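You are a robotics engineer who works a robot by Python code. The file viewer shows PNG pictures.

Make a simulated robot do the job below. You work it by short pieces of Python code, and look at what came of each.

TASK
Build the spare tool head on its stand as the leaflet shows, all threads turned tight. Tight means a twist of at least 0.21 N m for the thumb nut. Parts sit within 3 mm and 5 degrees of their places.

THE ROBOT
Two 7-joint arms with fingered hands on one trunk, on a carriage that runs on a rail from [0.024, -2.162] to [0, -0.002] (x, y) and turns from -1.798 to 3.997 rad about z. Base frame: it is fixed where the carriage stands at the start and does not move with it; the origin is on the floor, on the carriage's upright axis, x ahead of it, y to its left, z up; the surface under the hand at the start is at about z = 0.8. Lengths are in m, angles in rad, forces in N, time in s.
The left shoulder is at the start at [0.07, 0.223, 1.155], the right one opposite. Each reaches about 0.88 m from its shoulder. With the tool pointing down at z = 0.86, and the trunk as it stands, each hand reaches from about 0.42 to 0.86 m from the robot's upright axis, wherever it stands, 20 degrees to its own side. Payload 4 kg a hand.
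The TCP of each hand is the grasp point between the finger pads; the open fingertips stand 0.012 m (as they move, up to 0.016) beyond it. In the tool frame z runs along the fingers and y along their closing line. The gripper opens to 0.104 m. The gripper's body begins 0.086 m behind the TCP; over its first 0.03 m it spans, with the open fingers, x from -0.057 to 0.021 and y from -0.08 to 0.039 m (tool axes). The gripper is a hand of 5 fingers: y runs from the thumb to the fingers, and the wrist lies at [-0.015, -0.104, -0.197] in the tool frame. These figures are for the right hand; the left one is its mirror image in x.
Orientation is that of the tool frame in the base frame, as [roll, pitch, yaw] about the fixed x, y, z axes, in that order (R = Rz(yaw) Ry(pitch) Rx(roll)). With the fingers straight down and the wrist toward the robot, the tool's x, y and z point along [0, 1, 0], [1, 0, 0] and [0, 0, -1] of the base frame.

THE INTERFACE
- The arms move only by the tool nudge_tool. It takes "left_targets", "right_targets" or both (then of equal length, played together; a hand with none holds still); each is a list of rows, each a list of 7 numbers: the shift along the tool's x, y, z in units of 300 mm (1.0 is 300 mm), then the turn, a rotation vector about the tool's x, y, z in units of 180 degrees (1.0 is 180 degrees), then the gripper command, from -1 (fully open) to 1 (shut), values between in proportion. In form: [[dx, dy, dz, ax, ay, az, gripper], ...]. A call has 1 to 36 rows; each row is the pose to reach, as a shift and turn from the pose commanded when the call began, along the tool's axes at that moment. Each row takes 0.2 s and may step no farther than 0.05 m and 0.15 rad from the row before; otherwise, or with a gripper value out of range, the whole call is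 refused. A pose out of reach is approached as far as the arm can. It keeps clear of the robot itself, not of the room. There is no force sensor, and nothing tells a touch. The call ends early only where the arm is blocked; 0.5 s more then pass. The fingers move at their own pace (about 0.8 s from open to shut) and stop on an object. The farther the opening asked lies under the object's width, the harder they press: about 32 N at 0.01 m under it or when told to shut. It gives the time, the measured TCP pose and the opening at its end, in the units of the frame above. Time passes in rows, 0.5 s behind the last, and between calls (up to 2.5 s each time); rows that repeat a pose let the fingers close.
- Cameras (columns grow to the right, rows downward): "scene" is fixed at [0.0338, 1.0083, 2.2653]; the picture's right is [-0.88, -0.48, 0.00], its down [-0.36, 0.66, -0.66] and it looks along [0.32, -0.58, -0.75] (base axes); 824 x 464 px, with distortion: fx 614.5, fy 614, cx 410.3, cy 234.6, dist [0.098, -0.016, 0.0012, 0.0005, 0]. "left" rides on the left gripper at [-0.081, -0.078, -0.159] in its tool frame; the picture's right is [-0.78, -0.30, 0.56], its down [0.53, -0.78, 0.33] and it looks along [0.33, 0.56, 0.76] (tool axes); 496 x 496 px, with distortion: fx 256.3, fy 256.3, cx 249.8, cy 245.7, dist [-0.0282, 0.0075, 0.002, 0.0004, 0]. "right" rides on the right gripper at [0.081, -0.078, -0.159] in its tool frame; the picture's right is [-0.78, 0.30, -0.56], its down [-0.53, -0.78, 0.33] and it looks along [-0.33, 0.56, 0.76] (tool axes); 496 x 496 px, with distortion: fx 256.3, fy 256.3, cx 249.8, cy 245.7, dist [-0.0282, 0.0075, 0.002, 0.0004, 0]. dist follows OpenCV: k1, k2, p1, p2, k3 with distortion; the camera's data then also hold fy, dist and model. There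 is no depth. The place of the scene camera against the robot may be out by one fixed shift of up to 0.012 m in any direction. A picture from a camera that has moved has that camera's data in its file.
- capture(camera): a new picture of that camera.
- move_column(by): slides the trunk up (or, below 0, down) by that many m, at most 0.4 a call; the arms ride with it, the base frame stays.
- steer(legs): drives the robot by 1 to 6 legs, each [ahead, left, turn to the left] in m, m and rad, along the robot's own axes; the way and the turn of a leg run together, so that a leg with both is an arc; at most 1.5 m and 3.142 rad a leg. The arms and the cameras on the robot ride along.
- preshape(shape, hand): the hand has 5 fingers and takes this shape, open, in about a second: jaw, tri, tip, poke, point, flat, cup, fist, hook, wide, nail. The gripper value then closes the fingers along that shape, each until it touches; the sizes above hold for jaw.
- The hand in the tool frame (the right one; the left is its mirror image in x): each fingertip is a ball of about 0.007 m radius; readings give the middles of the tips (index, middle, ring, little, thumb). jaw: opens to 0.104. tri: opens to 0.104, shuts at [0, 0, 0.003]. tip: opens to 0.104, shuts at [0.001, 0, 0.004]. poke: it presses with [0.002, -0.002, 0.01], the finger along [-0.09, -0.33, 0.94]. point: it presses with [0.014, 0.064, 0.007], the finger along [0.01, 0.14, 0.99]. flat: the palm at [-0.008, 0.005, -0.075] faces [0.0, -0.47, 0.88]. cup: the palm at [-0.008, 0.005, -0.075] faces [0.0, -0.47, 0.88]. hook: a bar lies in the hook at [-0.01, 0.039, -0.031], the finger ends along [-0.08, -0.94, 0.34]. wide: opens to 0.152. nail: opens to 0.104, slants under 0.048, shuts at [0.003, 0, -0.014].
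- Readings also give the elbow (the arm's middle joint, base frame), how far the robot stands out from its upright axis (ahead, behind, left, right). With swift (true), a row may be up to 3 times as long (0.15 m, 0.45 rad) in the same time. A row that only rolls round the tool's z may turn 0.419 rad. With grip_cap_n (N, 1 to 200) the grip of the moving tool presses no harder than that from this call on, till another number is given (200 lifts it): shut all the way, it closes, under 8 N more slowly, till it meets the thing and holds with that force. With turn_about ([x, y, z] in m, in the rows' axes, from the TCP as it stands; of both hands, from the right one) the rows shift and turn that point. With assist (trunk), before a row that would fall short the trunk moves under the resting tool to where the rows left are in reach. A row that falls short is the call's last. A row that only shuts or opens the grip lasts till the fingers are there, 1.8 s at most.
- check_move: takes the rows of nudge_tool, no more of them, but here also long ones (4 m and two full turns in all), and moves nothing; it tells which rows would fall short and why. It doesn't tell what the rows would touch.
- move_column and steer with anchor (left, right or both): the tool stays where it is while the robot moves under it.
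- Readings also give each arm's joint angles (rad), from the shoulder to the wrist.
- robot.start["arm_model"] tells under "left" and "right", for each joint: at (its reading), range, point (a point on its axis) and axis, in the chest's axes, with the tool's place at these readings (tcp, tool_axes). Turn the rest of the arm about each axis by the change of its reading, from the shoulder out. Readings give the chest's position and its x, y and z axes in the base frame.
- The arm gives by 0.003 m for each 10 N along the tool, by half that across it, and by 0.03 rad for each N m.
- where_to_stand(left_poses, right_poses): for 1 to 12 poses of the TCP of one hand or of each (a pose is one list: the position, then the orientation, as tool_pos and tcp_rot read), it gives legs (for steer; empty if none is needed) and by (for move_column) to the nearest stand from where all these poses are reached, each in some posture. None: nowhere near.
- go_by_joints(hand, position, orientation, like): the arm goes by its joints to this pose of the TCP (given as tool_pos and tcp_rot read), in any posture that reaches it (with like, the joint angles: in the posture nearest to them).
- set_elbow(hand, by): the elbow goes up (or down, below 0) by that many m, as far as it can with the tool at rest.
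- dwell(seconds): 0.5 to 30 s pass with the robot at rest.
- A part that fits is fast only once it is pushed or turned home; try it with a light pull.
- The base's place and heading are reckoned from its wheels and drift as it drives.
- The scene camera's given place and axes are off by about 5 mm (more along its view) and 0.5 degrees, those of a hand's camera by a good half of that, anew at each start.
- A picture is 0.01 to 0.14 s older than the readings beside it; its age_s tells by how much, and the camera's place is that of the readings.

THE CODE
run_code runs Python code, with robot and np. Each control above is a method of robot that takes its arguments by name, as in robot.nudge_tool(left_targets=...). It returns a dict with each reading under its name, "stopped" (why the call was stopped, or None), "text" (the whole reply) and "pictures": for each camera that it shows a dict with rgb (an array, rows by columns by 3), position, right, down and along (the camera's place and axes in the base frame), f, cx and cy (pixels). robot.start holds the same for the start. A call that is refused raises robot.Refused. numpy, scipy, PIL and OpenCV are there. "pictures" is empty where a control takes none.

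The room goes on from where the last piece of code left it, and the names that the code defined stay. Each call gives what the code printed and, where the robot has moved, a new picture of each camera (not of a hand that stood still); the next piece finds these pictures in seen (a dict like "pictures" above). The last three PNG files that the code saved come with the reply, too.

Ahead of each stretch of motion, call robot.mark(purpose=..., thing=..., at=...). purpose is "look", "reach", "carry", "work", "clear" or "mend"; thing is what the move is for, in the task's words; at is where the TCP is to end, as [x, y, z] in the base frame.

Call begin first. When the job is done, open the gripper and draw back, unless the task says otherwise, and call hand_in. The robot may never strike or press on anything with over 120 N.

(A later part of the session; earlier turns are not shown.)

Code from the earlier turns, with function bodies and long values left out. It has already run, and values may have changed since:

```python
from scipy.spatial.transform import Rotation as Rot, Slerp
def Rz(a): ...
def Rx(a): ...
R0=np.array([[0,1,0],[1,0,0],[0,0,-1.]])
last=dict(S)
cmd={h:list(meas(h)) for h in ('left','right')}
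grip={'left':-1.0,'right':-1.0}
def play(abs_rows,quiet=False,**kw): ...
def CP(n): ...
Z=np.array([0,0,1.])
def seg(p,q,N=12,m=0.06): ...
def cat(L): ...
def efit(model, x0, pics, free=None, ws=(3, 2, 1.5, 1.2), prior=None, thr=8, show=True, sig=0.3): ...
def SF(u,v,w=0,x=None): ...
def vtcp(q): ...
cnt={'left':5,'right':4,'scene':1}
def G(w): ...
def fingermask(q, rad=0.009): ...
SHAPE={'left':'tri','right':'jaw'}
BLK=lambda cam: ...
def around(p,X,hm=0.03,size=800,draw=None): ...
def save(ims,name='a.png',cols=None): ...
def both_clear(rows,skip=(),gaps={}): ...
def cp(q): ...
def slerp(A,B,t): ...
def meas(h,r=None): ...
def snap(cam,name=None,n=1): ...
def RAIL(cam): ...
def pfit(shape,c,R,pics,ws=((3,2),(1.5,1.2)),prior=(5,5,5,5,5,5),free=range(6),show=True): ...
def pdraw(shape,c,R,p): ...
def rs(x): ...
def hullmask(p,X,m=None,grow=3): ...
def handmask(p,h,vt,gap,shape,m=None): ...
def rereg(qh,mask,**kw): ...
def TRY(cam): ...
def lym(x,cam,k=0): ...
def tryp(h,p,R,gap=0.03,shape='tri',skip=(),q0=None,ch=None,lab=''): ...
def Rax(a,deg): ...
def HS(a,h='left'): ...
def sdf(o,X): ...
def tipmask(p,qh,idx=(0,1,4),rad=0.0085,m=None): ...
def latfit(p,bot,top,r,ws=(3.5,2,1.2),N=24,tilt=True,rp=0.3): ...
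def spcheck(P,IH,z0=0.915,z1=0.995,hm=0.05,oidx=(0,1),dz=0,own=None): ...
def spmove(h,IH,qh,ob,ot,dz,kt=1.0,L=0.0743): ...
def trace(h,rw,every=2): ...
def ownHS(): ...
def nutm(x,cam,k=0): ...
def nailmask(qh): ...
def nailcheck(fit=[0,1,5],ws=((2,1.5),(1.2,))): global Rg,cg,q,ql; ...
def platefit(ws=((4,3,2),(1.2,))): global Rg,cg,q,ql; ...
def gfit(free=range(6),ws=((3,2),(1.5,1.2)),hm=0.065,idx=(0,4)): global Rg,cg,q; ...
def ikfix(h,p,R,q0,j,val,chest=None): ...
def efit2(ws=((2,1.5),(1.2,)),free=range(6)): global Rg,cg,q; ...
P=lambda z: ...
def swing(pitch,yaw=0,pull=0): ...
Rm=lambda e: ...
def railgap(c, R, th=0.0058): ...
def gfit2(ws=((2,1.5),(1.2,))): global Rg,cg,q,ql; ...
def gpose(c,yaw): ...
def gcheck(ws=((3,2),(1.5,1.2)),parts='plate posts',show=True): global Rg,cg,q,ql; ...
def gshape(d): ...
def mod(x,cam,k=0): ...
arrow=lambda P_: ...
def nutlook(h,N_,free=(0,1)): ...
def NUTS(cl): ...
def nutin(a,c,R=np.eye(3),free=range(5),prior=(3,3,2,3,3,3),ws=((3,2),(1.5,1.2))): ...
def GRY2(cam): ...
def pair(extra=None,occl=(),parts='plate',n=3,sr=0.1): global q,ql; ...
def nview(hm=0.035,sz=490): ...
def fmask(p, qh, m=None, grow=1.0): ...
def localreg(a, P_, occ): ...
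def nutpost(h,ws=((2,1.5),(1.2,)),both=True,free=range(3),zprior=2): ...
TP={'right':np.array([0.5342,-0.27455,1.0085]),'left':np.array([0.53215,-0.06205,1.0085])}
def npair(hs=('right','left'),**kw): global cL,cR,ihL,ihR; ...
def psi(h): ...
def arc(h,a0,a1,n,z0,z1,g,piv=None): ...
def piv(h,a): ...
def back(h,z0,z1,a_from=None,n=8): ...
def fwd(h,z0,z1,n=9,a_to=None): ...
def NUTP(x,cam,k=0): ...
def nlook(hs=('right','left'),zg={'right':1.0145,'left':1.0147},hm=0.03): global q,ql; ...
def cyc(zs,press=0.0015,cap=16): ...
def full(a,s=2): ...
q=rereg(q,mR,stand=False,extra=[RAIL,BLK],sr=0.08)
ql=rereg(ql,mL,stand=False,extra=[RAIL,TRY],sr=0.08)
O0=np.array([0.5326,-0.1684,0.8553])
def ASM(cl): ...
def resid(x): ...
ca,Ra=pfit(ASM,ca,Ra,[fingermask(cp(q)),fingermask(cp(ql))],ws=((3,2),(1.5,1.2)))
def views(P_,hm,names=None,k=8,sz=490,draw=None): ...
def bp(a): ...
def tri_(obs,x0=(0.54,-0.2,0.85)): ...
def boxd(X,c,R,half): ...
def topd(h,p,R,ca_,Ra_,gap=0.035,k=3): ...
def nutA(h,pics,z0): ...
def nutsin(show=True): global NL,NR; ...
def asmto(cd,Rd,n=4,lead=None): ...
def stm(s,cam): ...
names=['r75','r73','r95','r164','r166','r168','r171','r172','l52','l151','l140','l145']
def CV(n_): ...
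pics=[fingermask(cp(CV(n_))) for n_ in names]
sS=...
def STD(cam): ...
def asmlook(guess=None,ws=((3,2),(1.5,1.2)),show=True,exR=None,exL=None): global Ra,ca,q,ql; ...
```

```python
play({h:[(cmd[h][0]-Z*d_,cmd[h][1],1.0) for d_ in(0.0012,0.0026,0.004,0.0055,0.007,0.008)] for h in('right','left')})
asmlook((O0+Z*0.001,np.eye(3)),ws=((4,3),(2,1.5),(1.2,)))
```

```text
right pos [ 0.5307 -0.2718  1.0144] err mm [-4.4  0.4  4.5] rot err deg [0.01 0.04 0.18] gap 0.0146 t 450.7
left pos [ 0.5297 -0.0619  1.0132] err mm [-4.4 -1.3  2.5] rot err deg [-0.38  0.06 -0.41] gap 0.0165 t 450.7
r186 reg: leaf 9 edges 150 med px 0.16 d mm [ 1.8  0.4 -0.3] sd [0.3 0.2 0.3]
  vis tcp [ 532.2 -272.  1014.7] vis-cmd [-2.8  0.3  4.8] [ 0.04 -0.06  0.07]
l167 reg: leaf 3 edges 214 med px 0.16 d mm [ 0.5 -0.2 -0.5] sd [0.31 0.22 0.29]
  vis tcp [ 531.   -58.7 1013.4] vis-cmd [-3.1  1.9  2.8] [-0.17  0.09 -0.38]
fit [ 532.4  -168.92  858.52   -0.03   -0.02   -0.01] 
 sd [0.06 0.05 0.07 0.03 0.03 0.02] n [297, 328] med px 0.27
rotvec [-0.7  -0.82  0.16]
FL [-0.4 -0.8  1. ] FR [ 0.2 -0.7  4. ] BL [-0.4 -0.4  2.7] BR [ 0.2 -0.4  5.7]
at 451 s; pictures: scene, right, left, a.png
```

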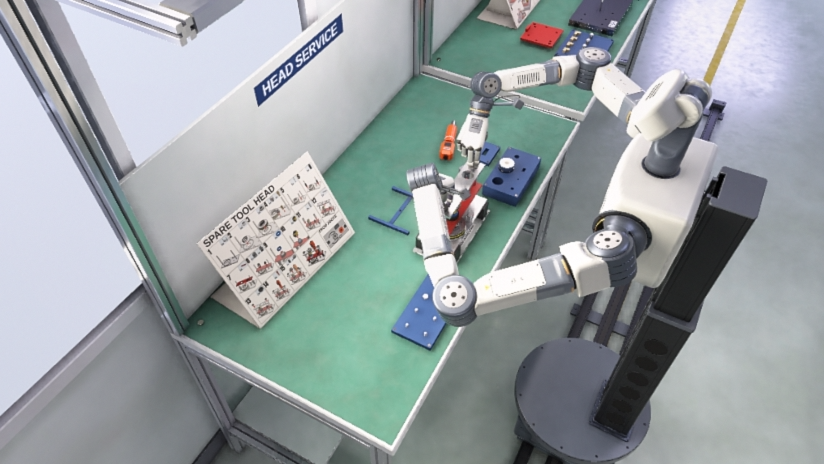

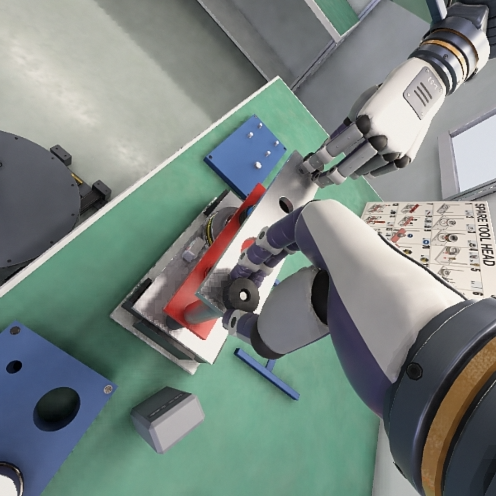

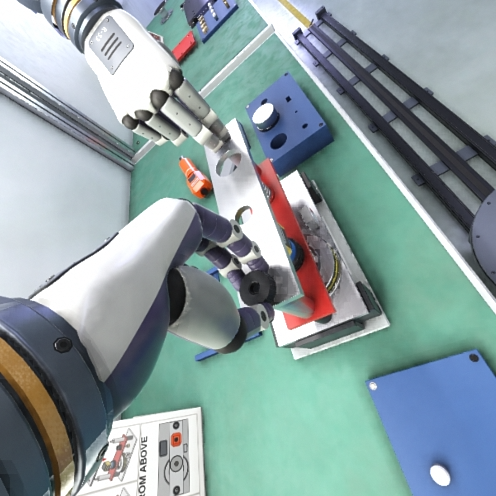

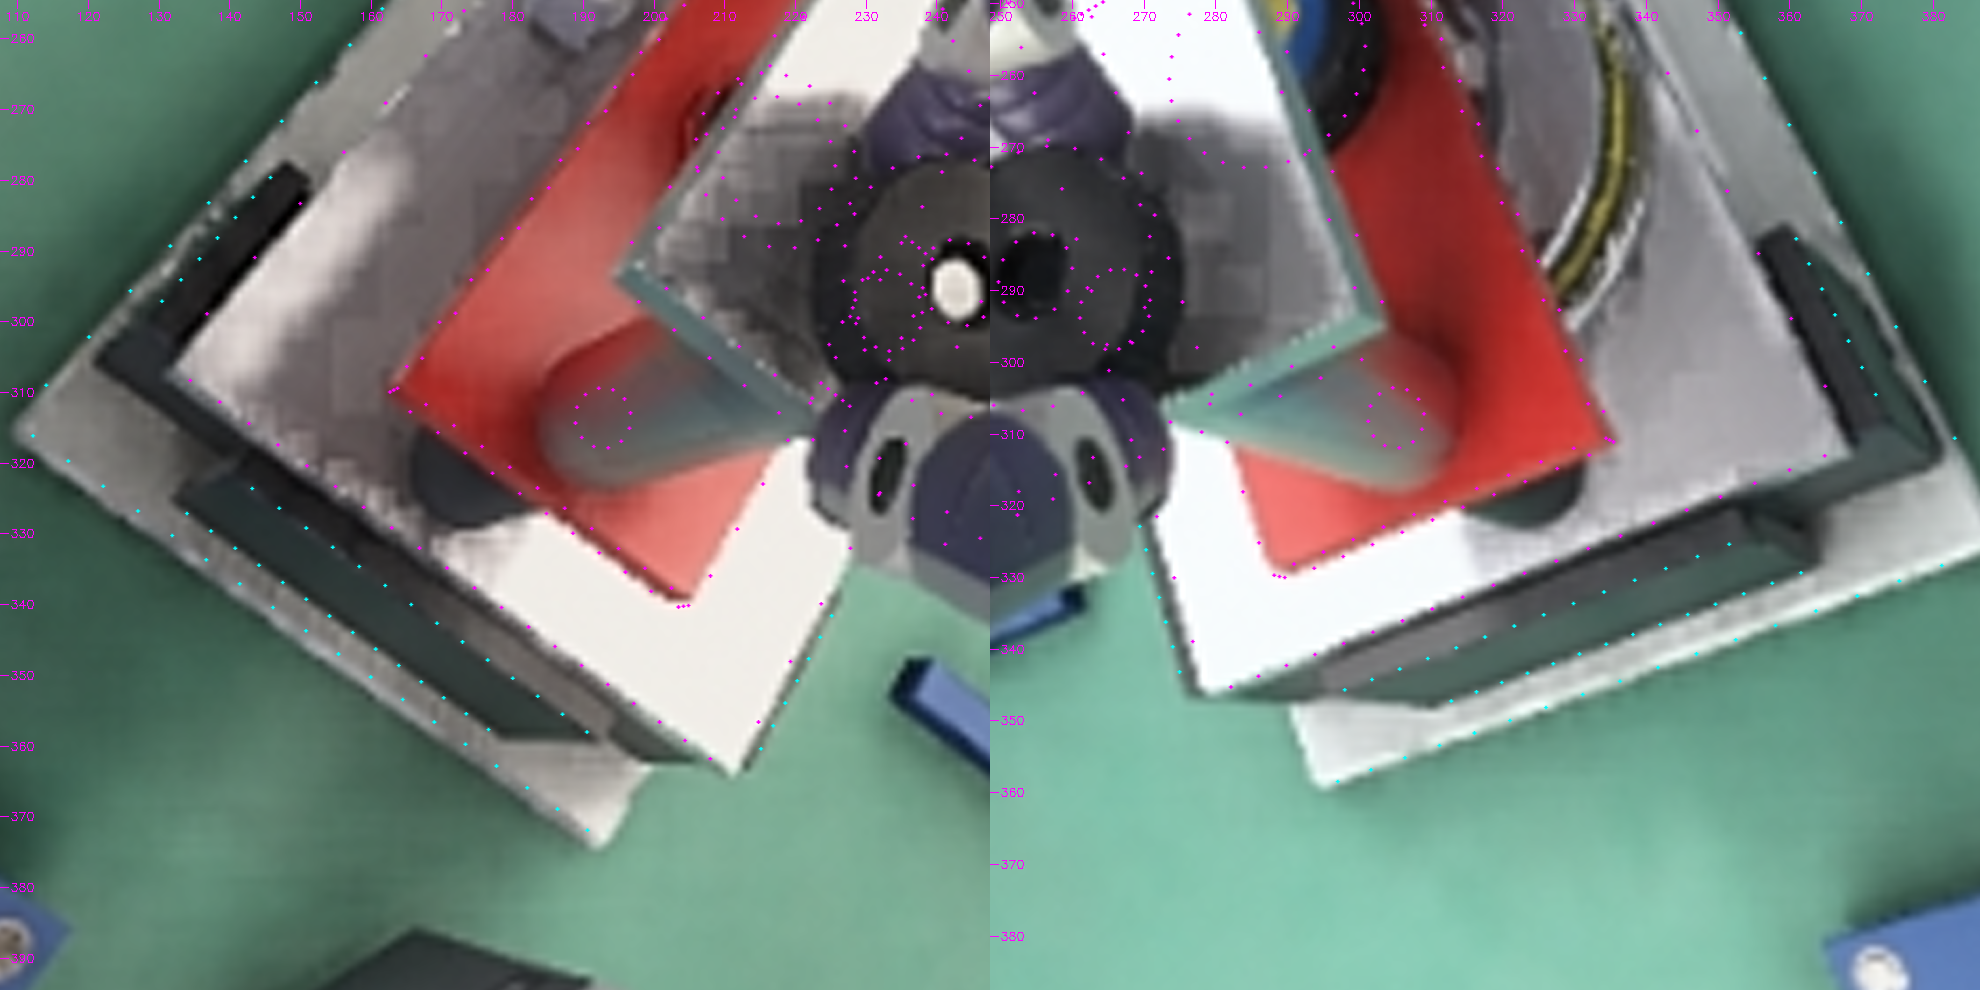

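```python
HOV={h:(cmd[h][0]+Z*0.008,cmd[h][1].copy()) for h in('right','left')}
cH,RH=np.array([533.09,-168.68,862.19])/1e3,Rot.from_rotvec(np.radians([-0.1,0.07,0.08])).as_matrix()
def hov(h,cd,Rd): dR=Rd@RH.T;return cd+dR@(HOV[h][0]-cH),dR@HOV[h][1]
Rd=Rx(-0.8);cd=O0+[-0.0004,0.0012,0.0052]
rw={}
for h in('right','left'):
    p1,R1=hov(h,cd,Rd);p,R=cmd[h];print(h,((p1-p)*1e3).round(1))
    rw[h]=[(p+(p1-p)*np.array([0.3,0.3,0.6]),R,1.0),(p+(p1-p)*np.array([0.5,0.5,1]),slerp(R,R1,0.5),1.0),(p1,R1,1.0)]
play(rw)
asmlook((cd,Rd),ws=((3,2),(1.5,1.2)))
```

```text
right [-1.2  3.4  7.6]
left [-0.9  3.4  5. ]
right pos [ 0.5326 -0.2713  1.0172] err mm [-1.2 -2.5 -0.3] rot err deg [0.1  0.24 0.2 ] gap 0.0147 t 451.9
left pos [ 0.5318 -0.0598  1.0143] err mm [-1.4 -2.6 -1.4] rot err deg [-0.04  0.27 -0.28] gap 0.0165 t 451.9
r187 reg: leaf 10 edges 145 med px 0.18 d mm [2.6 0.3 0.2] sd [0.32 0.19 0.35]
  vis tcp [ 534.1 -270.6 1017.8] vis-cmd [ 0.2 -1.8  0.3] [0.11 0.22 0.1 ]
l168 reg: leaf 3 edges 213 med px 0.16 d mm [-0.3  1.5 -1.1] sd [0.31 0.21 0.29]
  vis tcp [ 533.3  -56.6 1014. ] vis-cmd [ 0.1  0.7 -1.7] [ 0.02  0.17 -0.26]
fit [ 531.74 -168.04  859.83   -0.01   -0.01   -0.01] 
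 sd [0.06 0.05 0.07 0.03 0.03 0.02] n [309, 333] med px 0.29
rotvec [-1.07  0.47 -0.18]
FL [-0.5  0.4  2.7] FR [-1.3  0.4  7.2] BL [-0.5 -0.   1.7] BR [-1.3  0.   6.2]
at 452 s; pictures: scene, a.png
```

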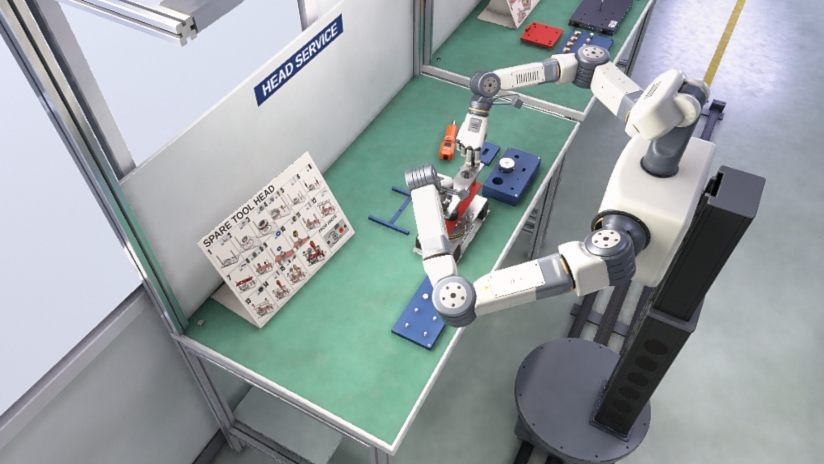

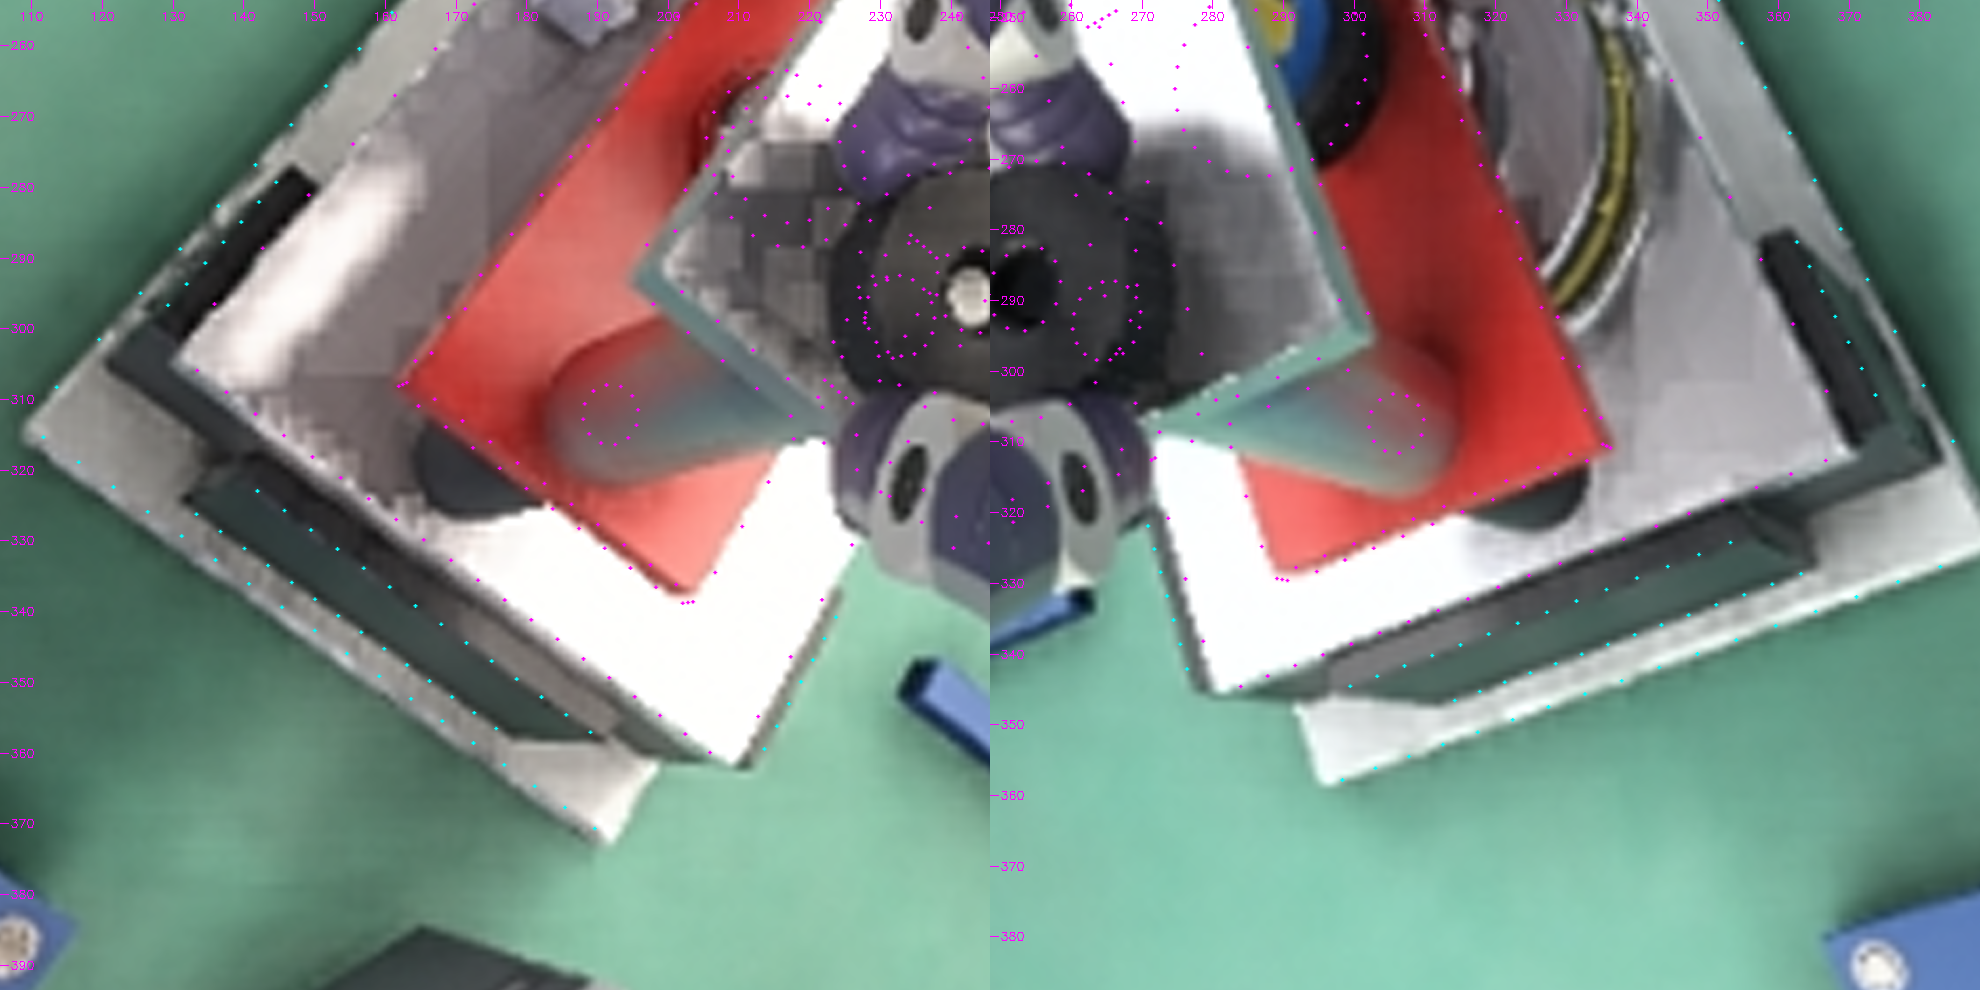

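```python
pr,Rr=cmd['right'];pl,Rl=cmd['left']
rw={'right':[(pr+[0.001,0,-0.0005],Rr,1.0),(pr+[0.001,0,-0.002],Rx(0.2)@Rr,1.0),(pr+[0.001,-0.0003,-0.0035],Rx(0.5)@Rr,1.0),(pr+[0.001,-0.0008,-0.005],Rx(0.8)@Rr,1.0)],
    'left':[(pl+[0.0002,0,0],Rl,1.0),(pl+[0.0002,0,0],Rx(0.2)@Rl,1.0),(pl+[0.0002,-0.0003,0],Rx(0.5)@Rl,1.0),(pl+[0.0002,-0.0008,-0.0003],Rx(0.8)@Rl,1.0)]}
play(rw)
asmlook((O0+Z*0.0025,np.eye(3)),ws=((3,2),(1.5,1.2)))
```

```text
right pos [ 0.5338 -0.272   1.0142] err mm [-1.  -2.4  1.7] rot err deg [-0.08  0.06  0.15] gap 0.0135 t 453.4
left pos [ 0.5338 -0.0618  1.0126] err mm [ 0.4 -3.8 -2.8] rot err deg [-0.35  0.03 -0.22] gap 0.0144 t 453.4
r188 reg: leaf 11 edges 150 med px 0.16 d mm [ 2.2  0.  -1.1] sd [0.3  0.19 0.32]
  vis tcp [ 535.2 -272.1 1014.5] vis-cmd [ 0.4 -2.4  2. ] [0.03 0.13 0.25]
l169 reg: leaf 3 edges 213 med px 0.19 d mm [0.8 0.4 0.7] sd [0.33 0.22 0.3 ]
  vis tcp [ 534.   -58.7 1013.7] vis-cmd [ 0.6 -0.6 -1.7] [-0.21 -0.01 -0.25]
fit [ 531.81 -168.01  857.92   -0.1    -0.01   -0.08] 
 sd [0.06 0.05 0.07 0.03 0.03 0.02] n [298, 343] med px 0.33
rotvec [-0.47  0.03  0.05]
FL [-0.9  0.3  1.7] FR [-0.7  0.3  3.6] BL [-0.9  0.4  1.6] BR [-0.7  0.4  3.6]
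at 453 s; pictures: scene, right, a.png
```

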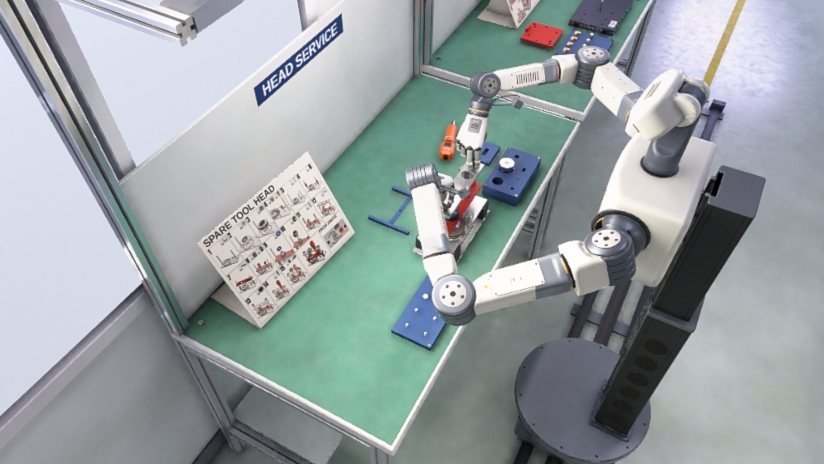

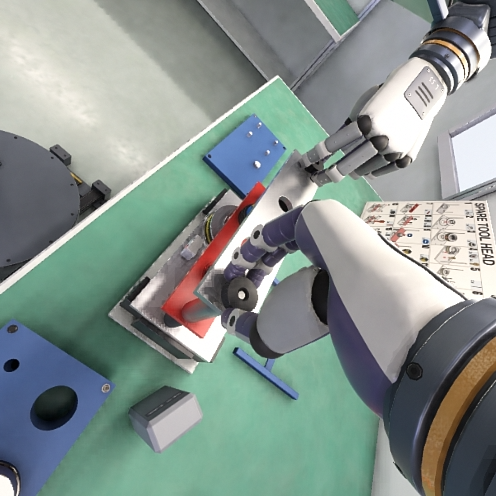

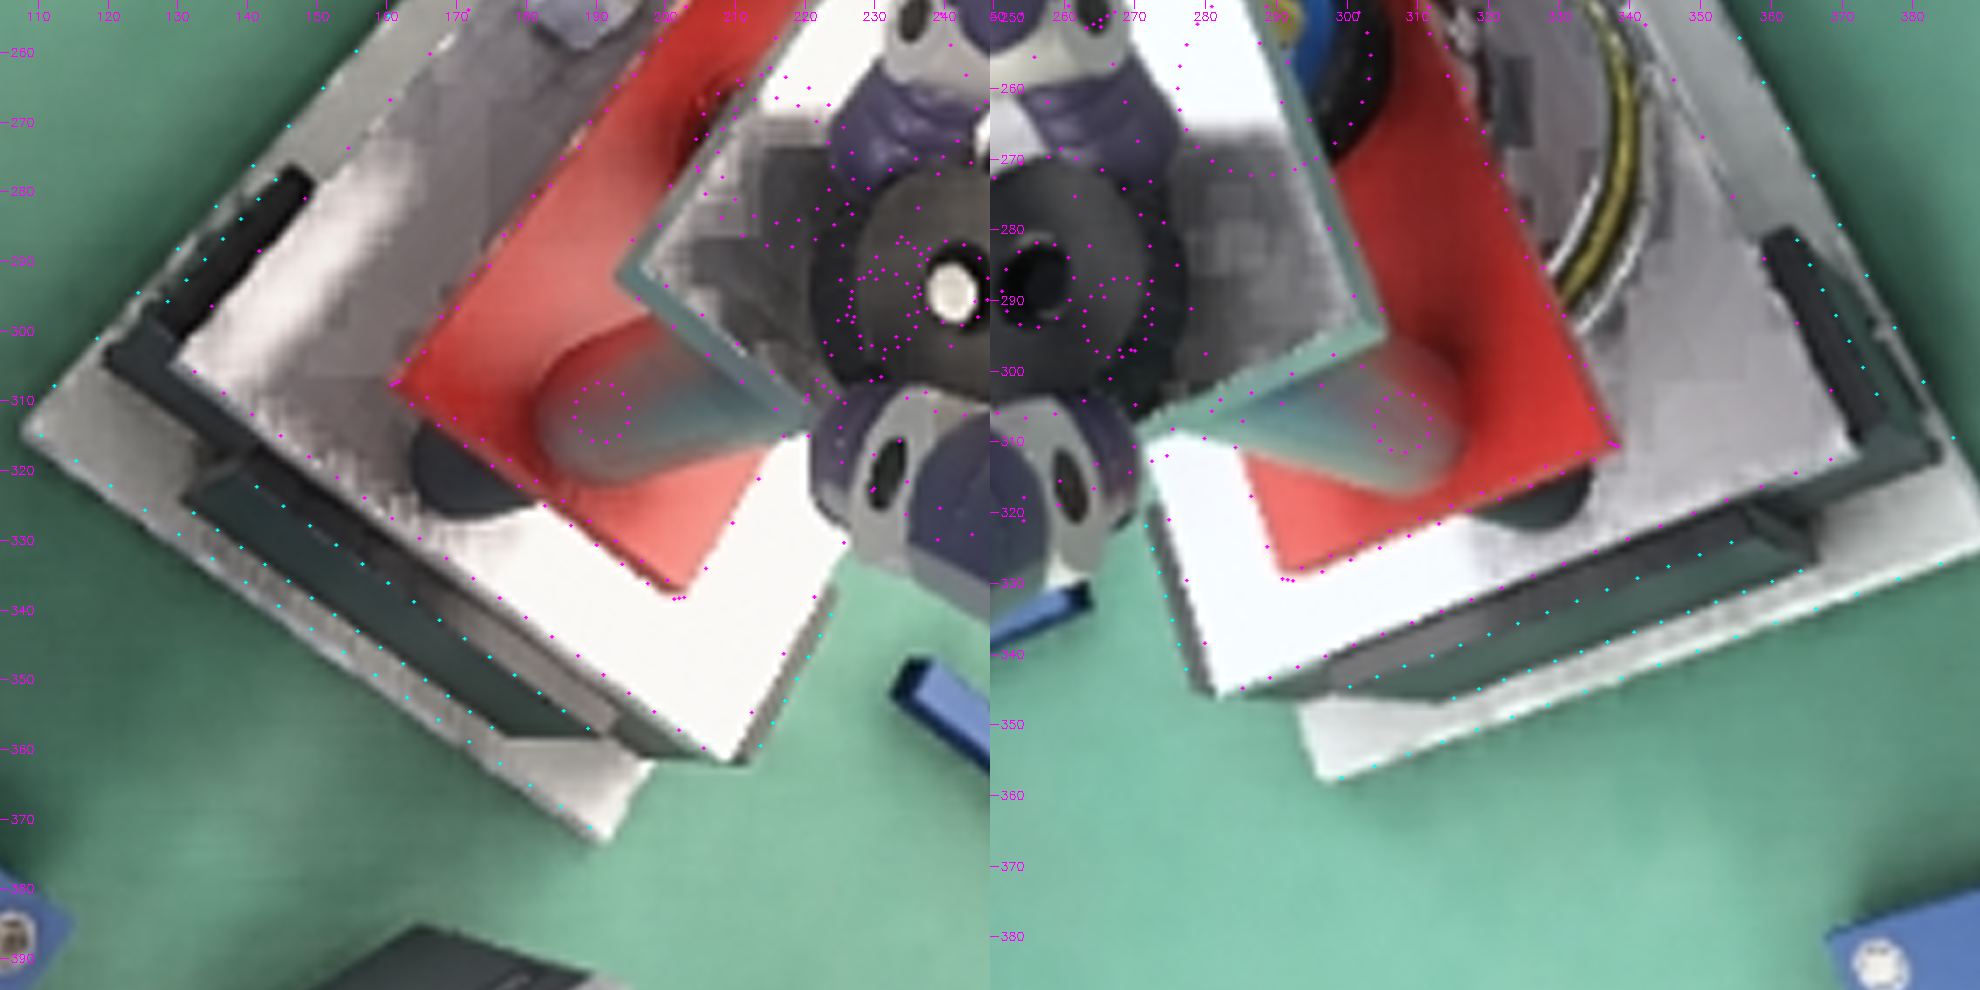

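```python
pr,Rr=cmd['right'];pl,Rl=cmd['left']
rw={'right':[(pr+[0,-0.001,-0.001],Rr,1.0),(pr+[0,-0.002,-0.0022],Rr,1.0),(pr+[0,-0.0025,-0.003],Rr,1.0)],
    'left':[(pl+[0,-0.001,-0.001],Rl,1.0),(pl+[0,-0.002,-0.0022],Rl,1.0),(pl+[0,-0.0028,-0.0035],Rl,1.0)]}
play(rw)
asmlook((O0+Z*0.001,np.eye(3)),ws=((3,2),(1.5,1.2)));nutsin(False)
```

```text
right pos [ 0.5325 -0.2738  1.0114] err mm [-2.3 -1.7  1.9] rot err deg [-0.07  0.    0.09] gap 0.0139 t 454.5
left pos [ 0.5339 -0.062   1.014 ] err mm [ 0.5 -1.2  2.1] rot err deg [-0.25 -0.48  0.13] gap 0.0144 t 454.5
r189 reg: leaf 12 edges 145 med px 0.12 d mm [1.7 0.8 0.4] sd [0.29 0.19 0.31]
  vis tcp [ 535.1 -273.8 1012. ] vis-cmd [ 0.3 -1.6  2.5] [ 0.02 -0.03  0.16]
l170 reg: leaf 3 edges 207 med px 0.17 d mm [-0.   1.1 -0.7] sd [0.32 0.21 0.29]
  vis tcp [ 534.6  -59.5 1013.3] vis-cmd [1.2 1.4 1.5] [-0.26 -0.36 -0.04]
fit [ 531.4  -168.08  856.46   -0.     -0.02   -0.08] 
 sd [0.06 0.05 0.06 0.03 0.03 0.02] n [300, 328] med px 0.31
rotvec [ 0.05 -0.59  0.07]
FL [-1.3  0.3  0.7] FR [-1.   0.3  0.5] BL [-1.3  0.4  2. ] BR [-1.   0.4  1.8] 
right nut [ 533.2 -274.3 1012.1] vs head model [ 0.5 -0.6  0.1] in tool [ 2.  -0.1 -0.1] tips [[11.8, 15.0, 4.2], [-9.6, 11.1, 2.9], [6.7, -18.8, 1.8]]
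left nut [ 530.1  -62.1 1012.7] vs head model [-0.  -0.5 -1. ] in tool [-4.7  2.3  0.6] tips [[-14.6, 17.9, 4.3], [8.9, 12.3, 3.3], [-1.3, -15.5, 1.7]]
at 455 s; pictures: scene, a.png
```

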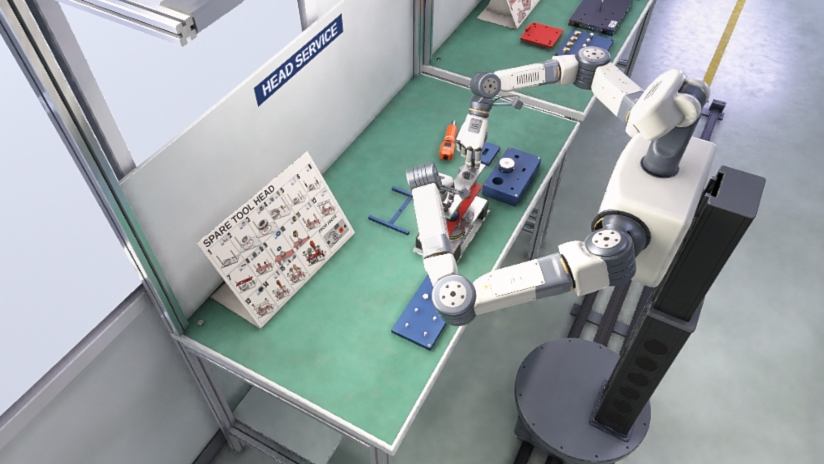

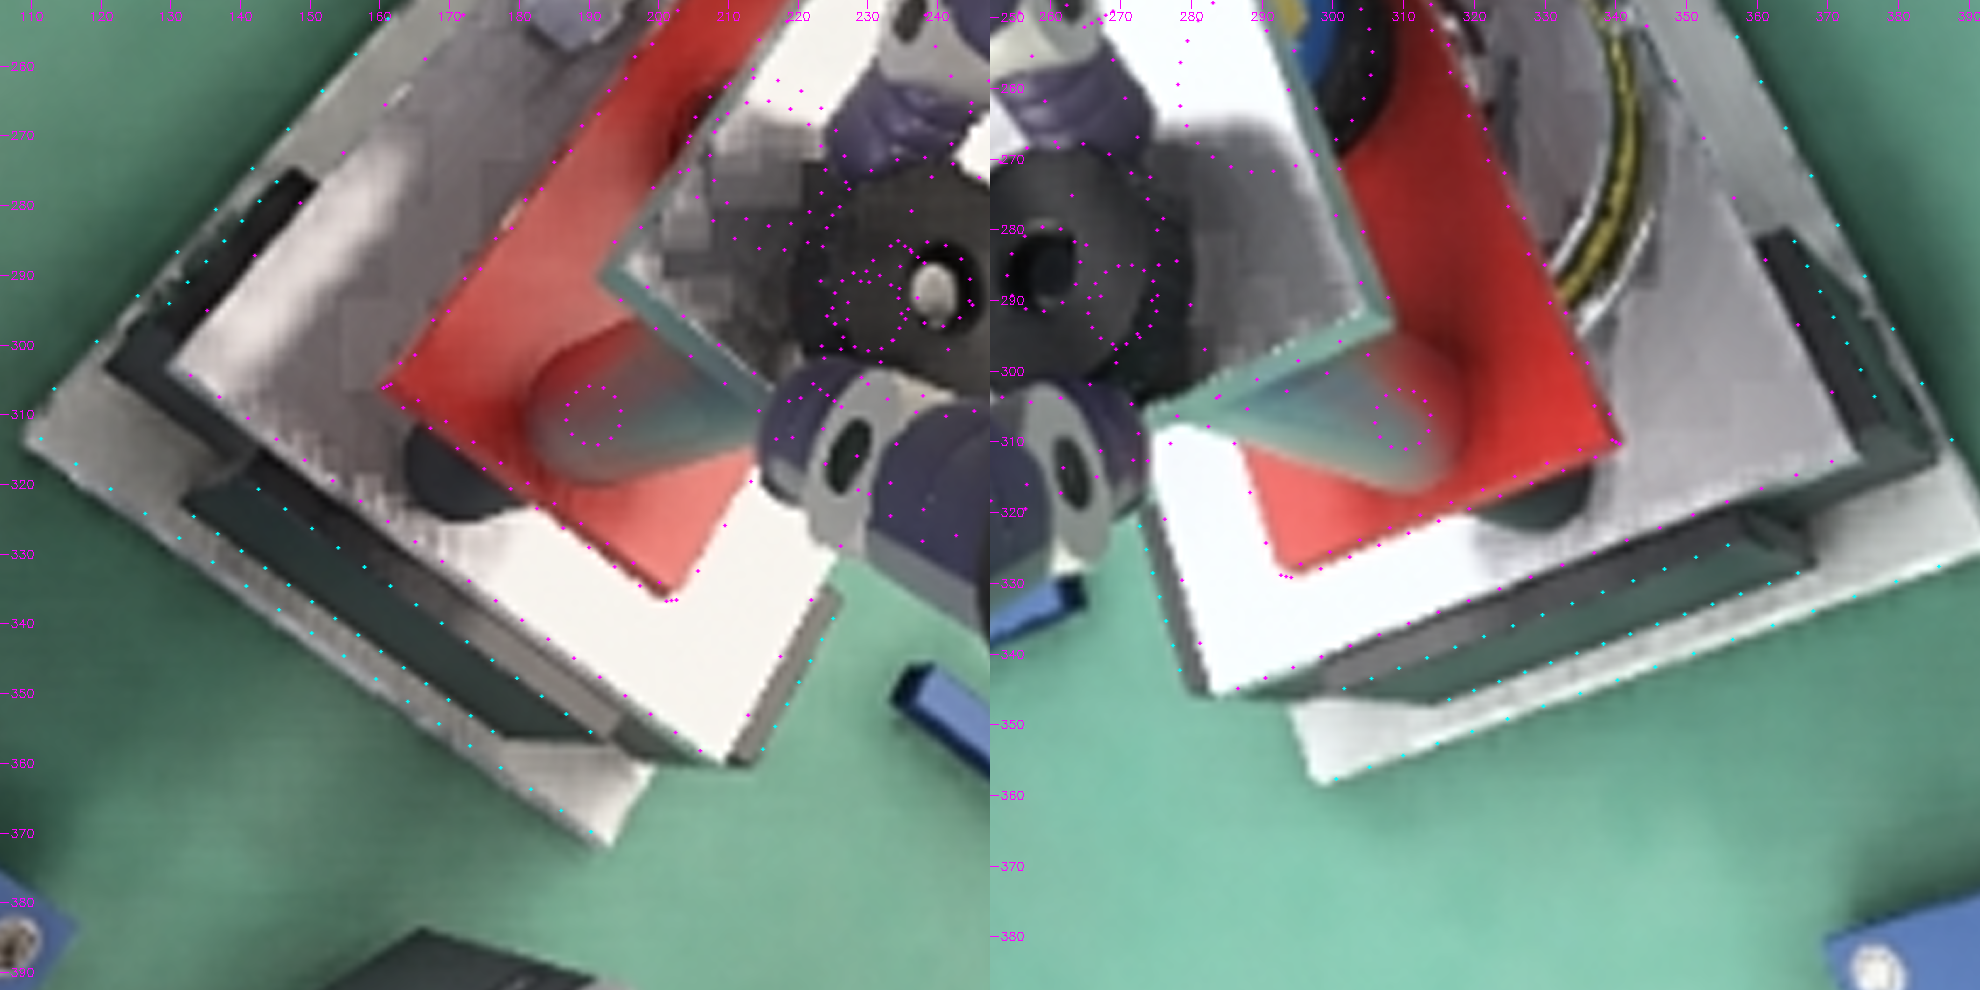

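```python
pr,Rr=cmd['right'];pl,Rl=cmd['left']
RR_,RL_=Rz(psi('right'))@R0,Rz(psi('left'))@R0
play({'right':[(pr,Rr,G(0.037)),(np.r_[pr[:2]+[-0.0015,-0.001],1.014],RR_,G(0.037))],'left':[(pl,Rl,G(0.037)),(np.r_[pl[:2]+[-0.0015,-0.0005],1.0155],RL_,G(0.037))]})
asmlook((O0,np.eye(3)),ws=((3,2),(1.5,1.2)));nutsin();print(psi('right'),psi('left'))
```

```text
right pos [ 0.531  -0.2745  1.0148] err mm [-2.3 -1.4  0.8] rot err deg [-0.08 -0.07  0.21] gap 0.0382 t 456.7
left pos [ 0.5318 -0.0621  1.0139] err mm [-0.1 -0.8 -1.6] rot err deg [-0.1   0.05 -0.26] gap 0.0375 t 456.7
r190 reg: leaf 10 edges 144 med px 0.14 d mm [ 1.8 -0.4 -0.4] sd [0.3  0.2  0.32]
  vis tcp [ 533.4 -275.5 1014.1] vis-cmd [ 0.1 -2.3  0.1] [-0.06 -0.03  0.19]
l171 reg: leaf 3 edges 219 med px 0.21 d mm [-0.7 -0.2 -0.5] sd [0.34 0.23 0.31]
  vis tcp [ 532.5  -60.  1014. ] vis-cmd [ 0.6  1.3 -1.5] [ 0.02  0.08 -0.18]
fit [ 531.04 -168.21  856.07   -0.05   -0.02   -0.07] 
 sd [0.06 0.05 0.06 0.02 0.03 0.02] n [327, 342] med px 0.3
rotvec [-0.03  0.15 -0.02]
FL [-1.5  0.2  0.8] FR [-1.6  0.2  1. ] BL [-1.5  0.2  0.5] BR [-1.6  0.2  0.6] 
right nut [ 534.4 -273.8 1010.7] vs head model [ 0.2 -0.2 -1. ] in tool [-1.3  1.5  3.4] tips [[9.7, 26.5, 4.6], [-9.2, 24.8, 3.2], [1.6, -26.2, 3.7]]
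left nut [ 532.1  -62.8 1011.6] vs head model [ 0.1 -1.3 -1.5] in tool [-0.7  2.8  2.3] tips [[-8.6, 24.8, 3.7], [7.8, 26.7, 3.7], [1.1, -27.9, 3.8]]
100.28945131944494 -84.71051482078703
at 457 s; pictures: scene, right, left, a.png, b.png
```

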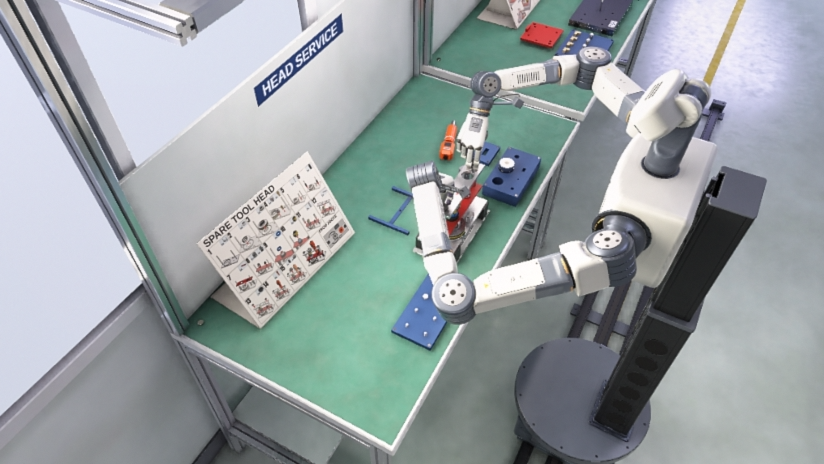

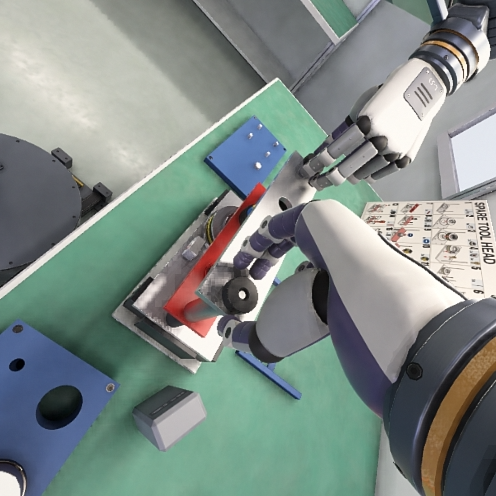

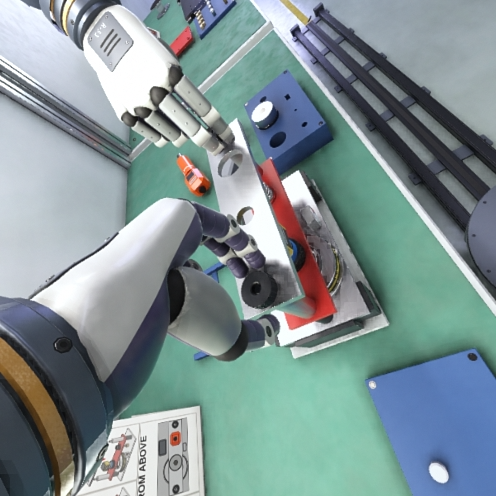

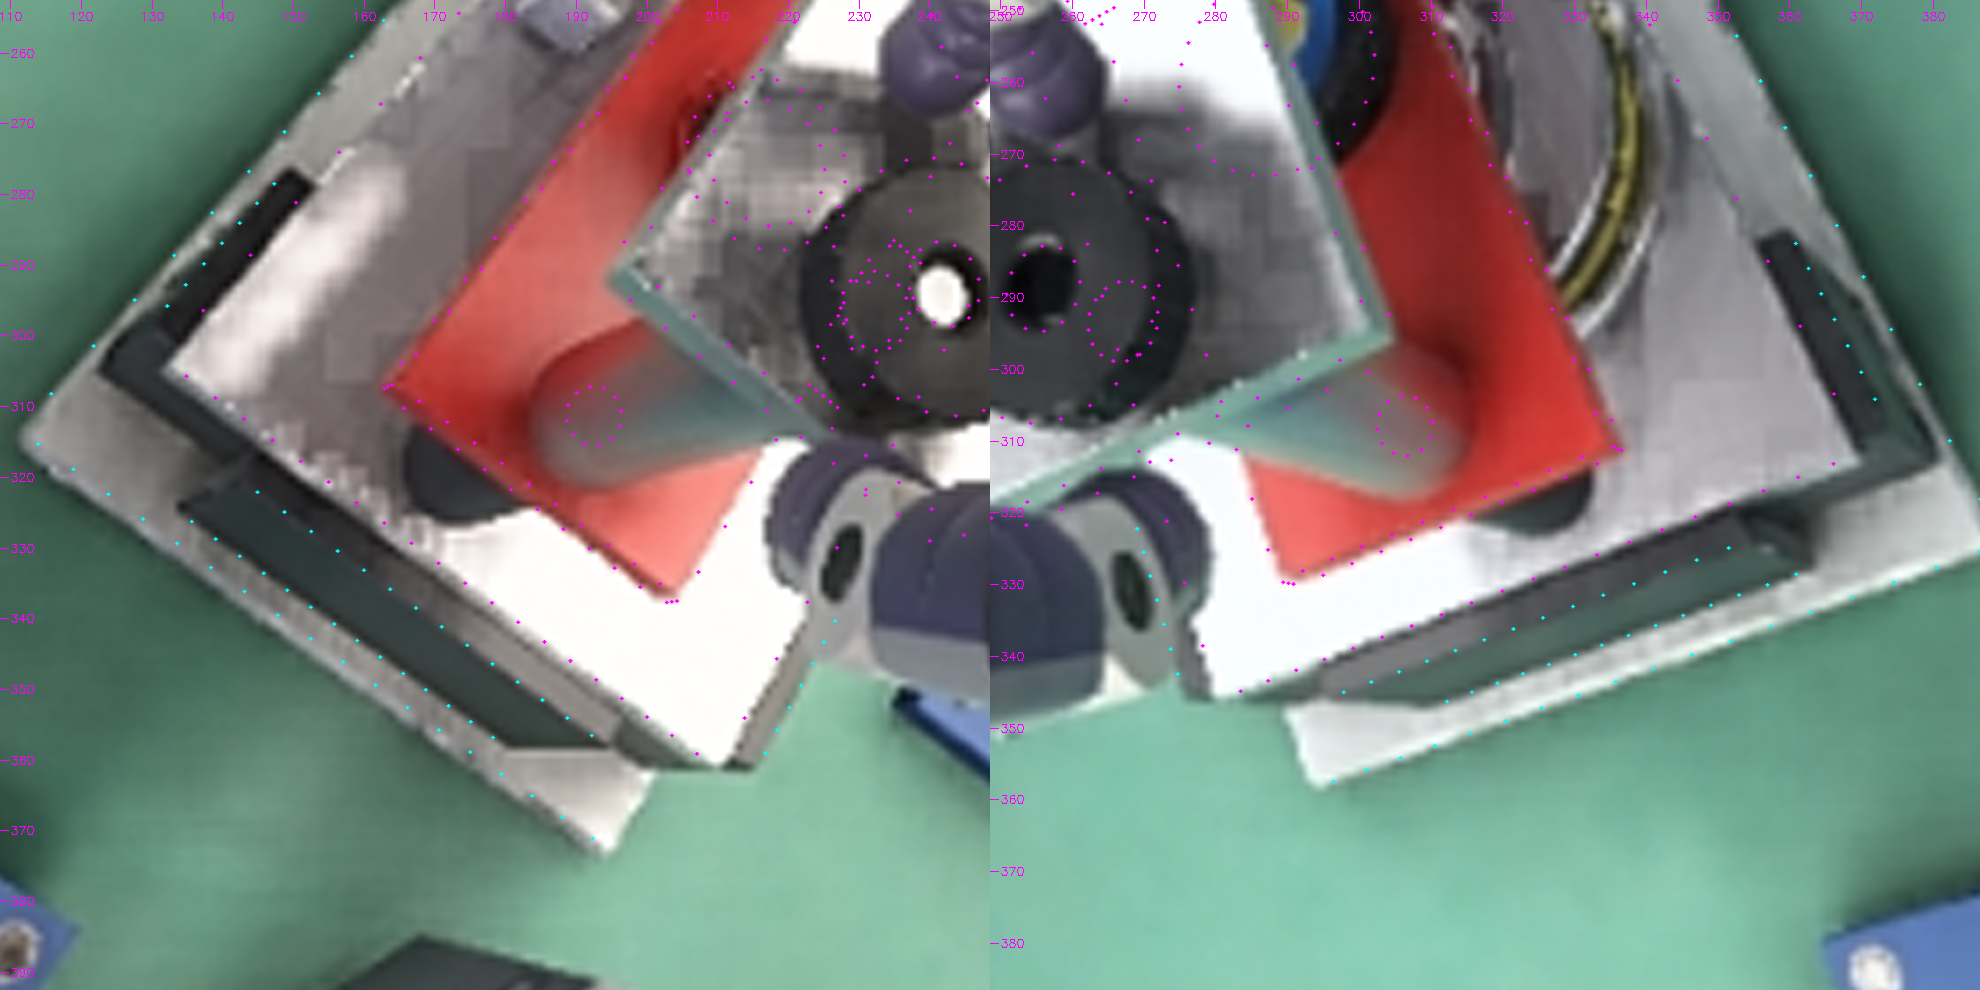

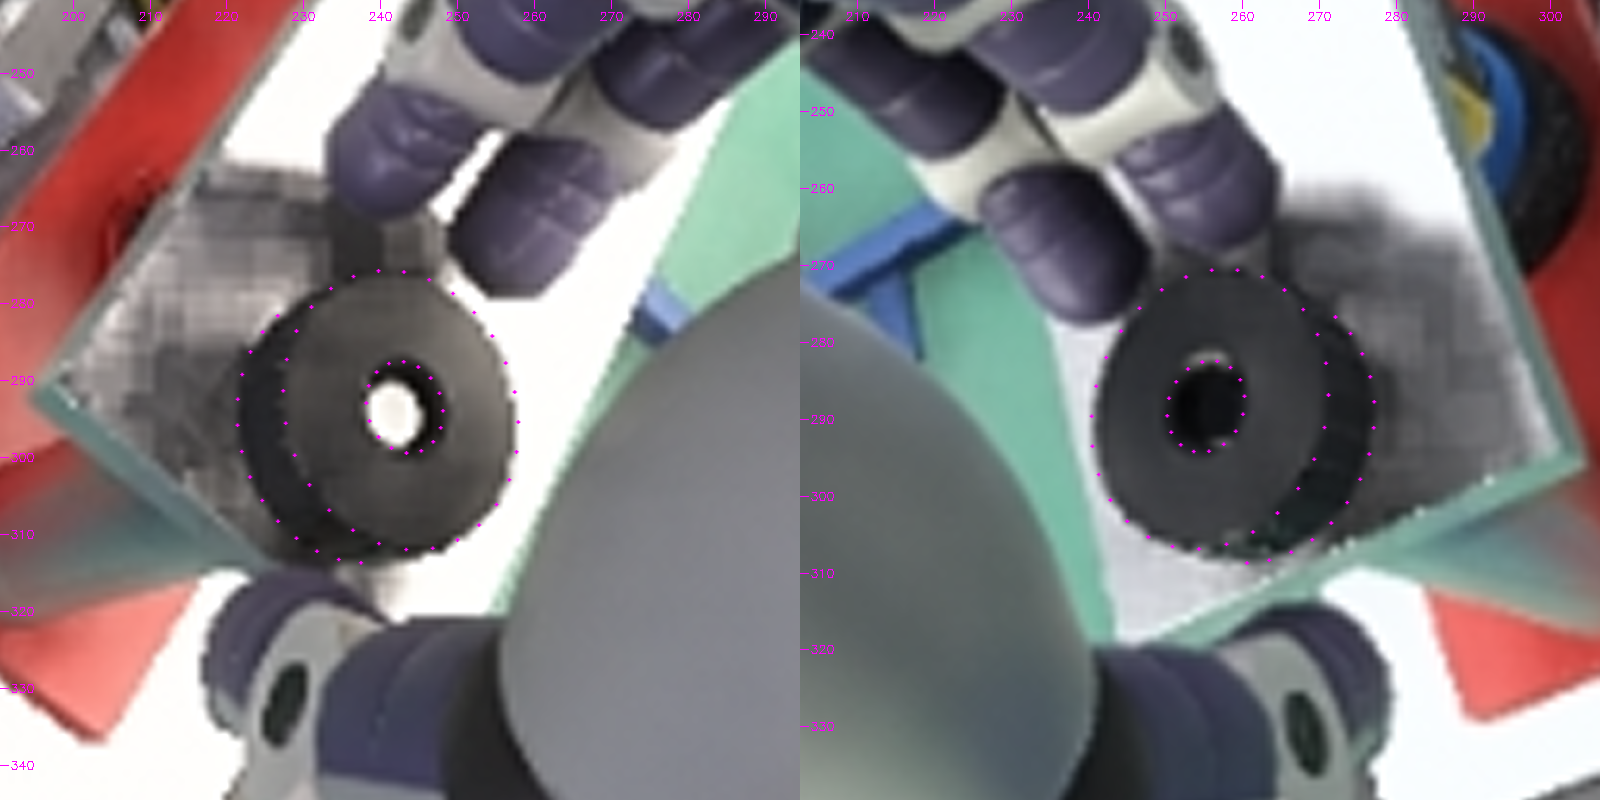

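```python
RNG={'right':(130,-40),'left':(-2,-132)}
GO=G(0.037)
PV={'right':[(-40,np.array([0.5338,-0.2738])),(90,np.array([0.5326,-0.2725])),(130,np.array([0.5326,-0.2728]))],'left':[(-130,np.array([0.5315,-0.0632])),(-55,np.array([0.5318,-0.0638])),(-2,np.array([0.5322,-0.0630]))]}
ZB=1.0175
def back2(h,zg,n=10,a_to=None):
    a0=psi(h);a1=RNG[h][0] if a_to is None else a_to;z0=cmd[h][0][2];out=[]
    if grip[h]>GO+1e-3 and grip[h]>0.6: out+=[(cmd[h][0].copy(),cmd[h][1].copy(),GO)]
    ts=np.r_[0.03,np.linspace(0.03,0.98,n-1)[1:],1.0];zs=np.r_[(z0+ZB)/2+0.001,[ZB]*(n-3),ZB-0.001,zg]
    for t,z_ in zip(ts,zs): out+=arc(h,a0+(a1-a0)*t,a0+(a1-a0)*t,1,z_,z_,GO,piv)
    return out
def fwd2(h,dz=0.0005,n=10,a_to=None):
    a0=psi(h);a1=RNG[h][1] if a_to is None else a_to;z0=cmd[h][0][2]
    return arc(h,a0,a0,1,z0,z0,1.0,piv)+arc(h,a0,a1,n,z0,z0-dz,1.0,piv)
def state(hs=('right','left')):
    for h in hs:
        p,R=meas(h);t=np.array(last[h+'_fingertips'])[[0,1,4]]*1e3
        print('  ',h,'psi %.0f'%psi(h),'err',((p-cmd[h][0])*1e3).round(1),'yaw err %.2f'%np.degrees(Rot.from_matrix(R@cmd[h][1].T).as_rotvec())[2],'gap',last[h+'_finger_gap'],'tips',t[:,:2].round(1).tolist())
robot.mark(purpose='work',thing='thumb nuts',at=TP['right'].tolist())
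rw={'right':back2('right',1.0128,6),'left':back2('left',1.0126,6)}
both_clear(rw,skip=('postR','postL','grey','silR','silL'))
play(rw,quiet=True);state()
xn=nlook(zg={'right':1.0107,'left':1.012})
```

```text
rows {'right': 6, 'left': 6} [(26.7, 'left', 'cube', 'index', 0), (60.3, 'left', 'lenstop', 'index', 0), (62.7, 'right', 'spring', 'middle', 5), (66.5, 'left', 'bluering', 'index', 0), (74.7, 'left', 'lens', 'index', 0), (82.9, 'right', 'boss', 'middle', 5), (83.0, 'right', 'bit', 'middle', 5)] {'right': np.float64(0.0002), 'left': np.float64(0.0001)} {'right': [1.5, 0.6, -1.5, 1.4, 2.2, -1.6, -1.5], 'left': [1.3, 0.6, -1.2, 2.1, 0.8, -1.6, 1.2]}
   right psi 130 err [-2.1 -1.1 -0.8] yaw err -0.16 gap 0.0382 tips [[9.7, 26.5], [-9.2, 24.8], [1.6, -26.2]]
   left psi -2 err [-0.7 -0.6  0.4] yaw err -0.12 gap 0.0375 tips [[-8.6, 24.8], [7.8, 26.7], [1.1, -27.9]]
r191 reg: leaf 0 edges 197 med px 0.26 d mm [ 2.   0.2 -0. ] sd [0.38 0.25 0.2 ]
  vis tcp [ 533.4 -274.9 1012.3] vis-cmd [ 0.3 -0.6 -0.5] [ 0.04  0.11 -0.15]
right nut [ 534.1 -273.8 1010.2] in tool [-1.2  0.4  2.1] tips [[9.7, 26.5, 4.6], [-9.2, 24.8, 3.2], [1.6, -26.2, 3.7]] 0.0382
l172 reg: leaf 38 edges 215 med px 0.24 d mm [0.9 0.3 1.9] sd [0.07 0.16 0.18]
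  vis tcp [ 530.6  -60.3 1014.2] vis-cmd [0.3 1.5 1.6] [-0.3  -0.3   0.03]
left nut [ 532.3  -61.4 1013. ] in tool [-1.1  1.8  1.2] tips [[-8.6, 24.8, 3.7], [7.8, 26.7, 3.7], [1.1, -27.9, 3.8]] 0.0375
at 458 s; pictures: scene, right, left, a.png
```

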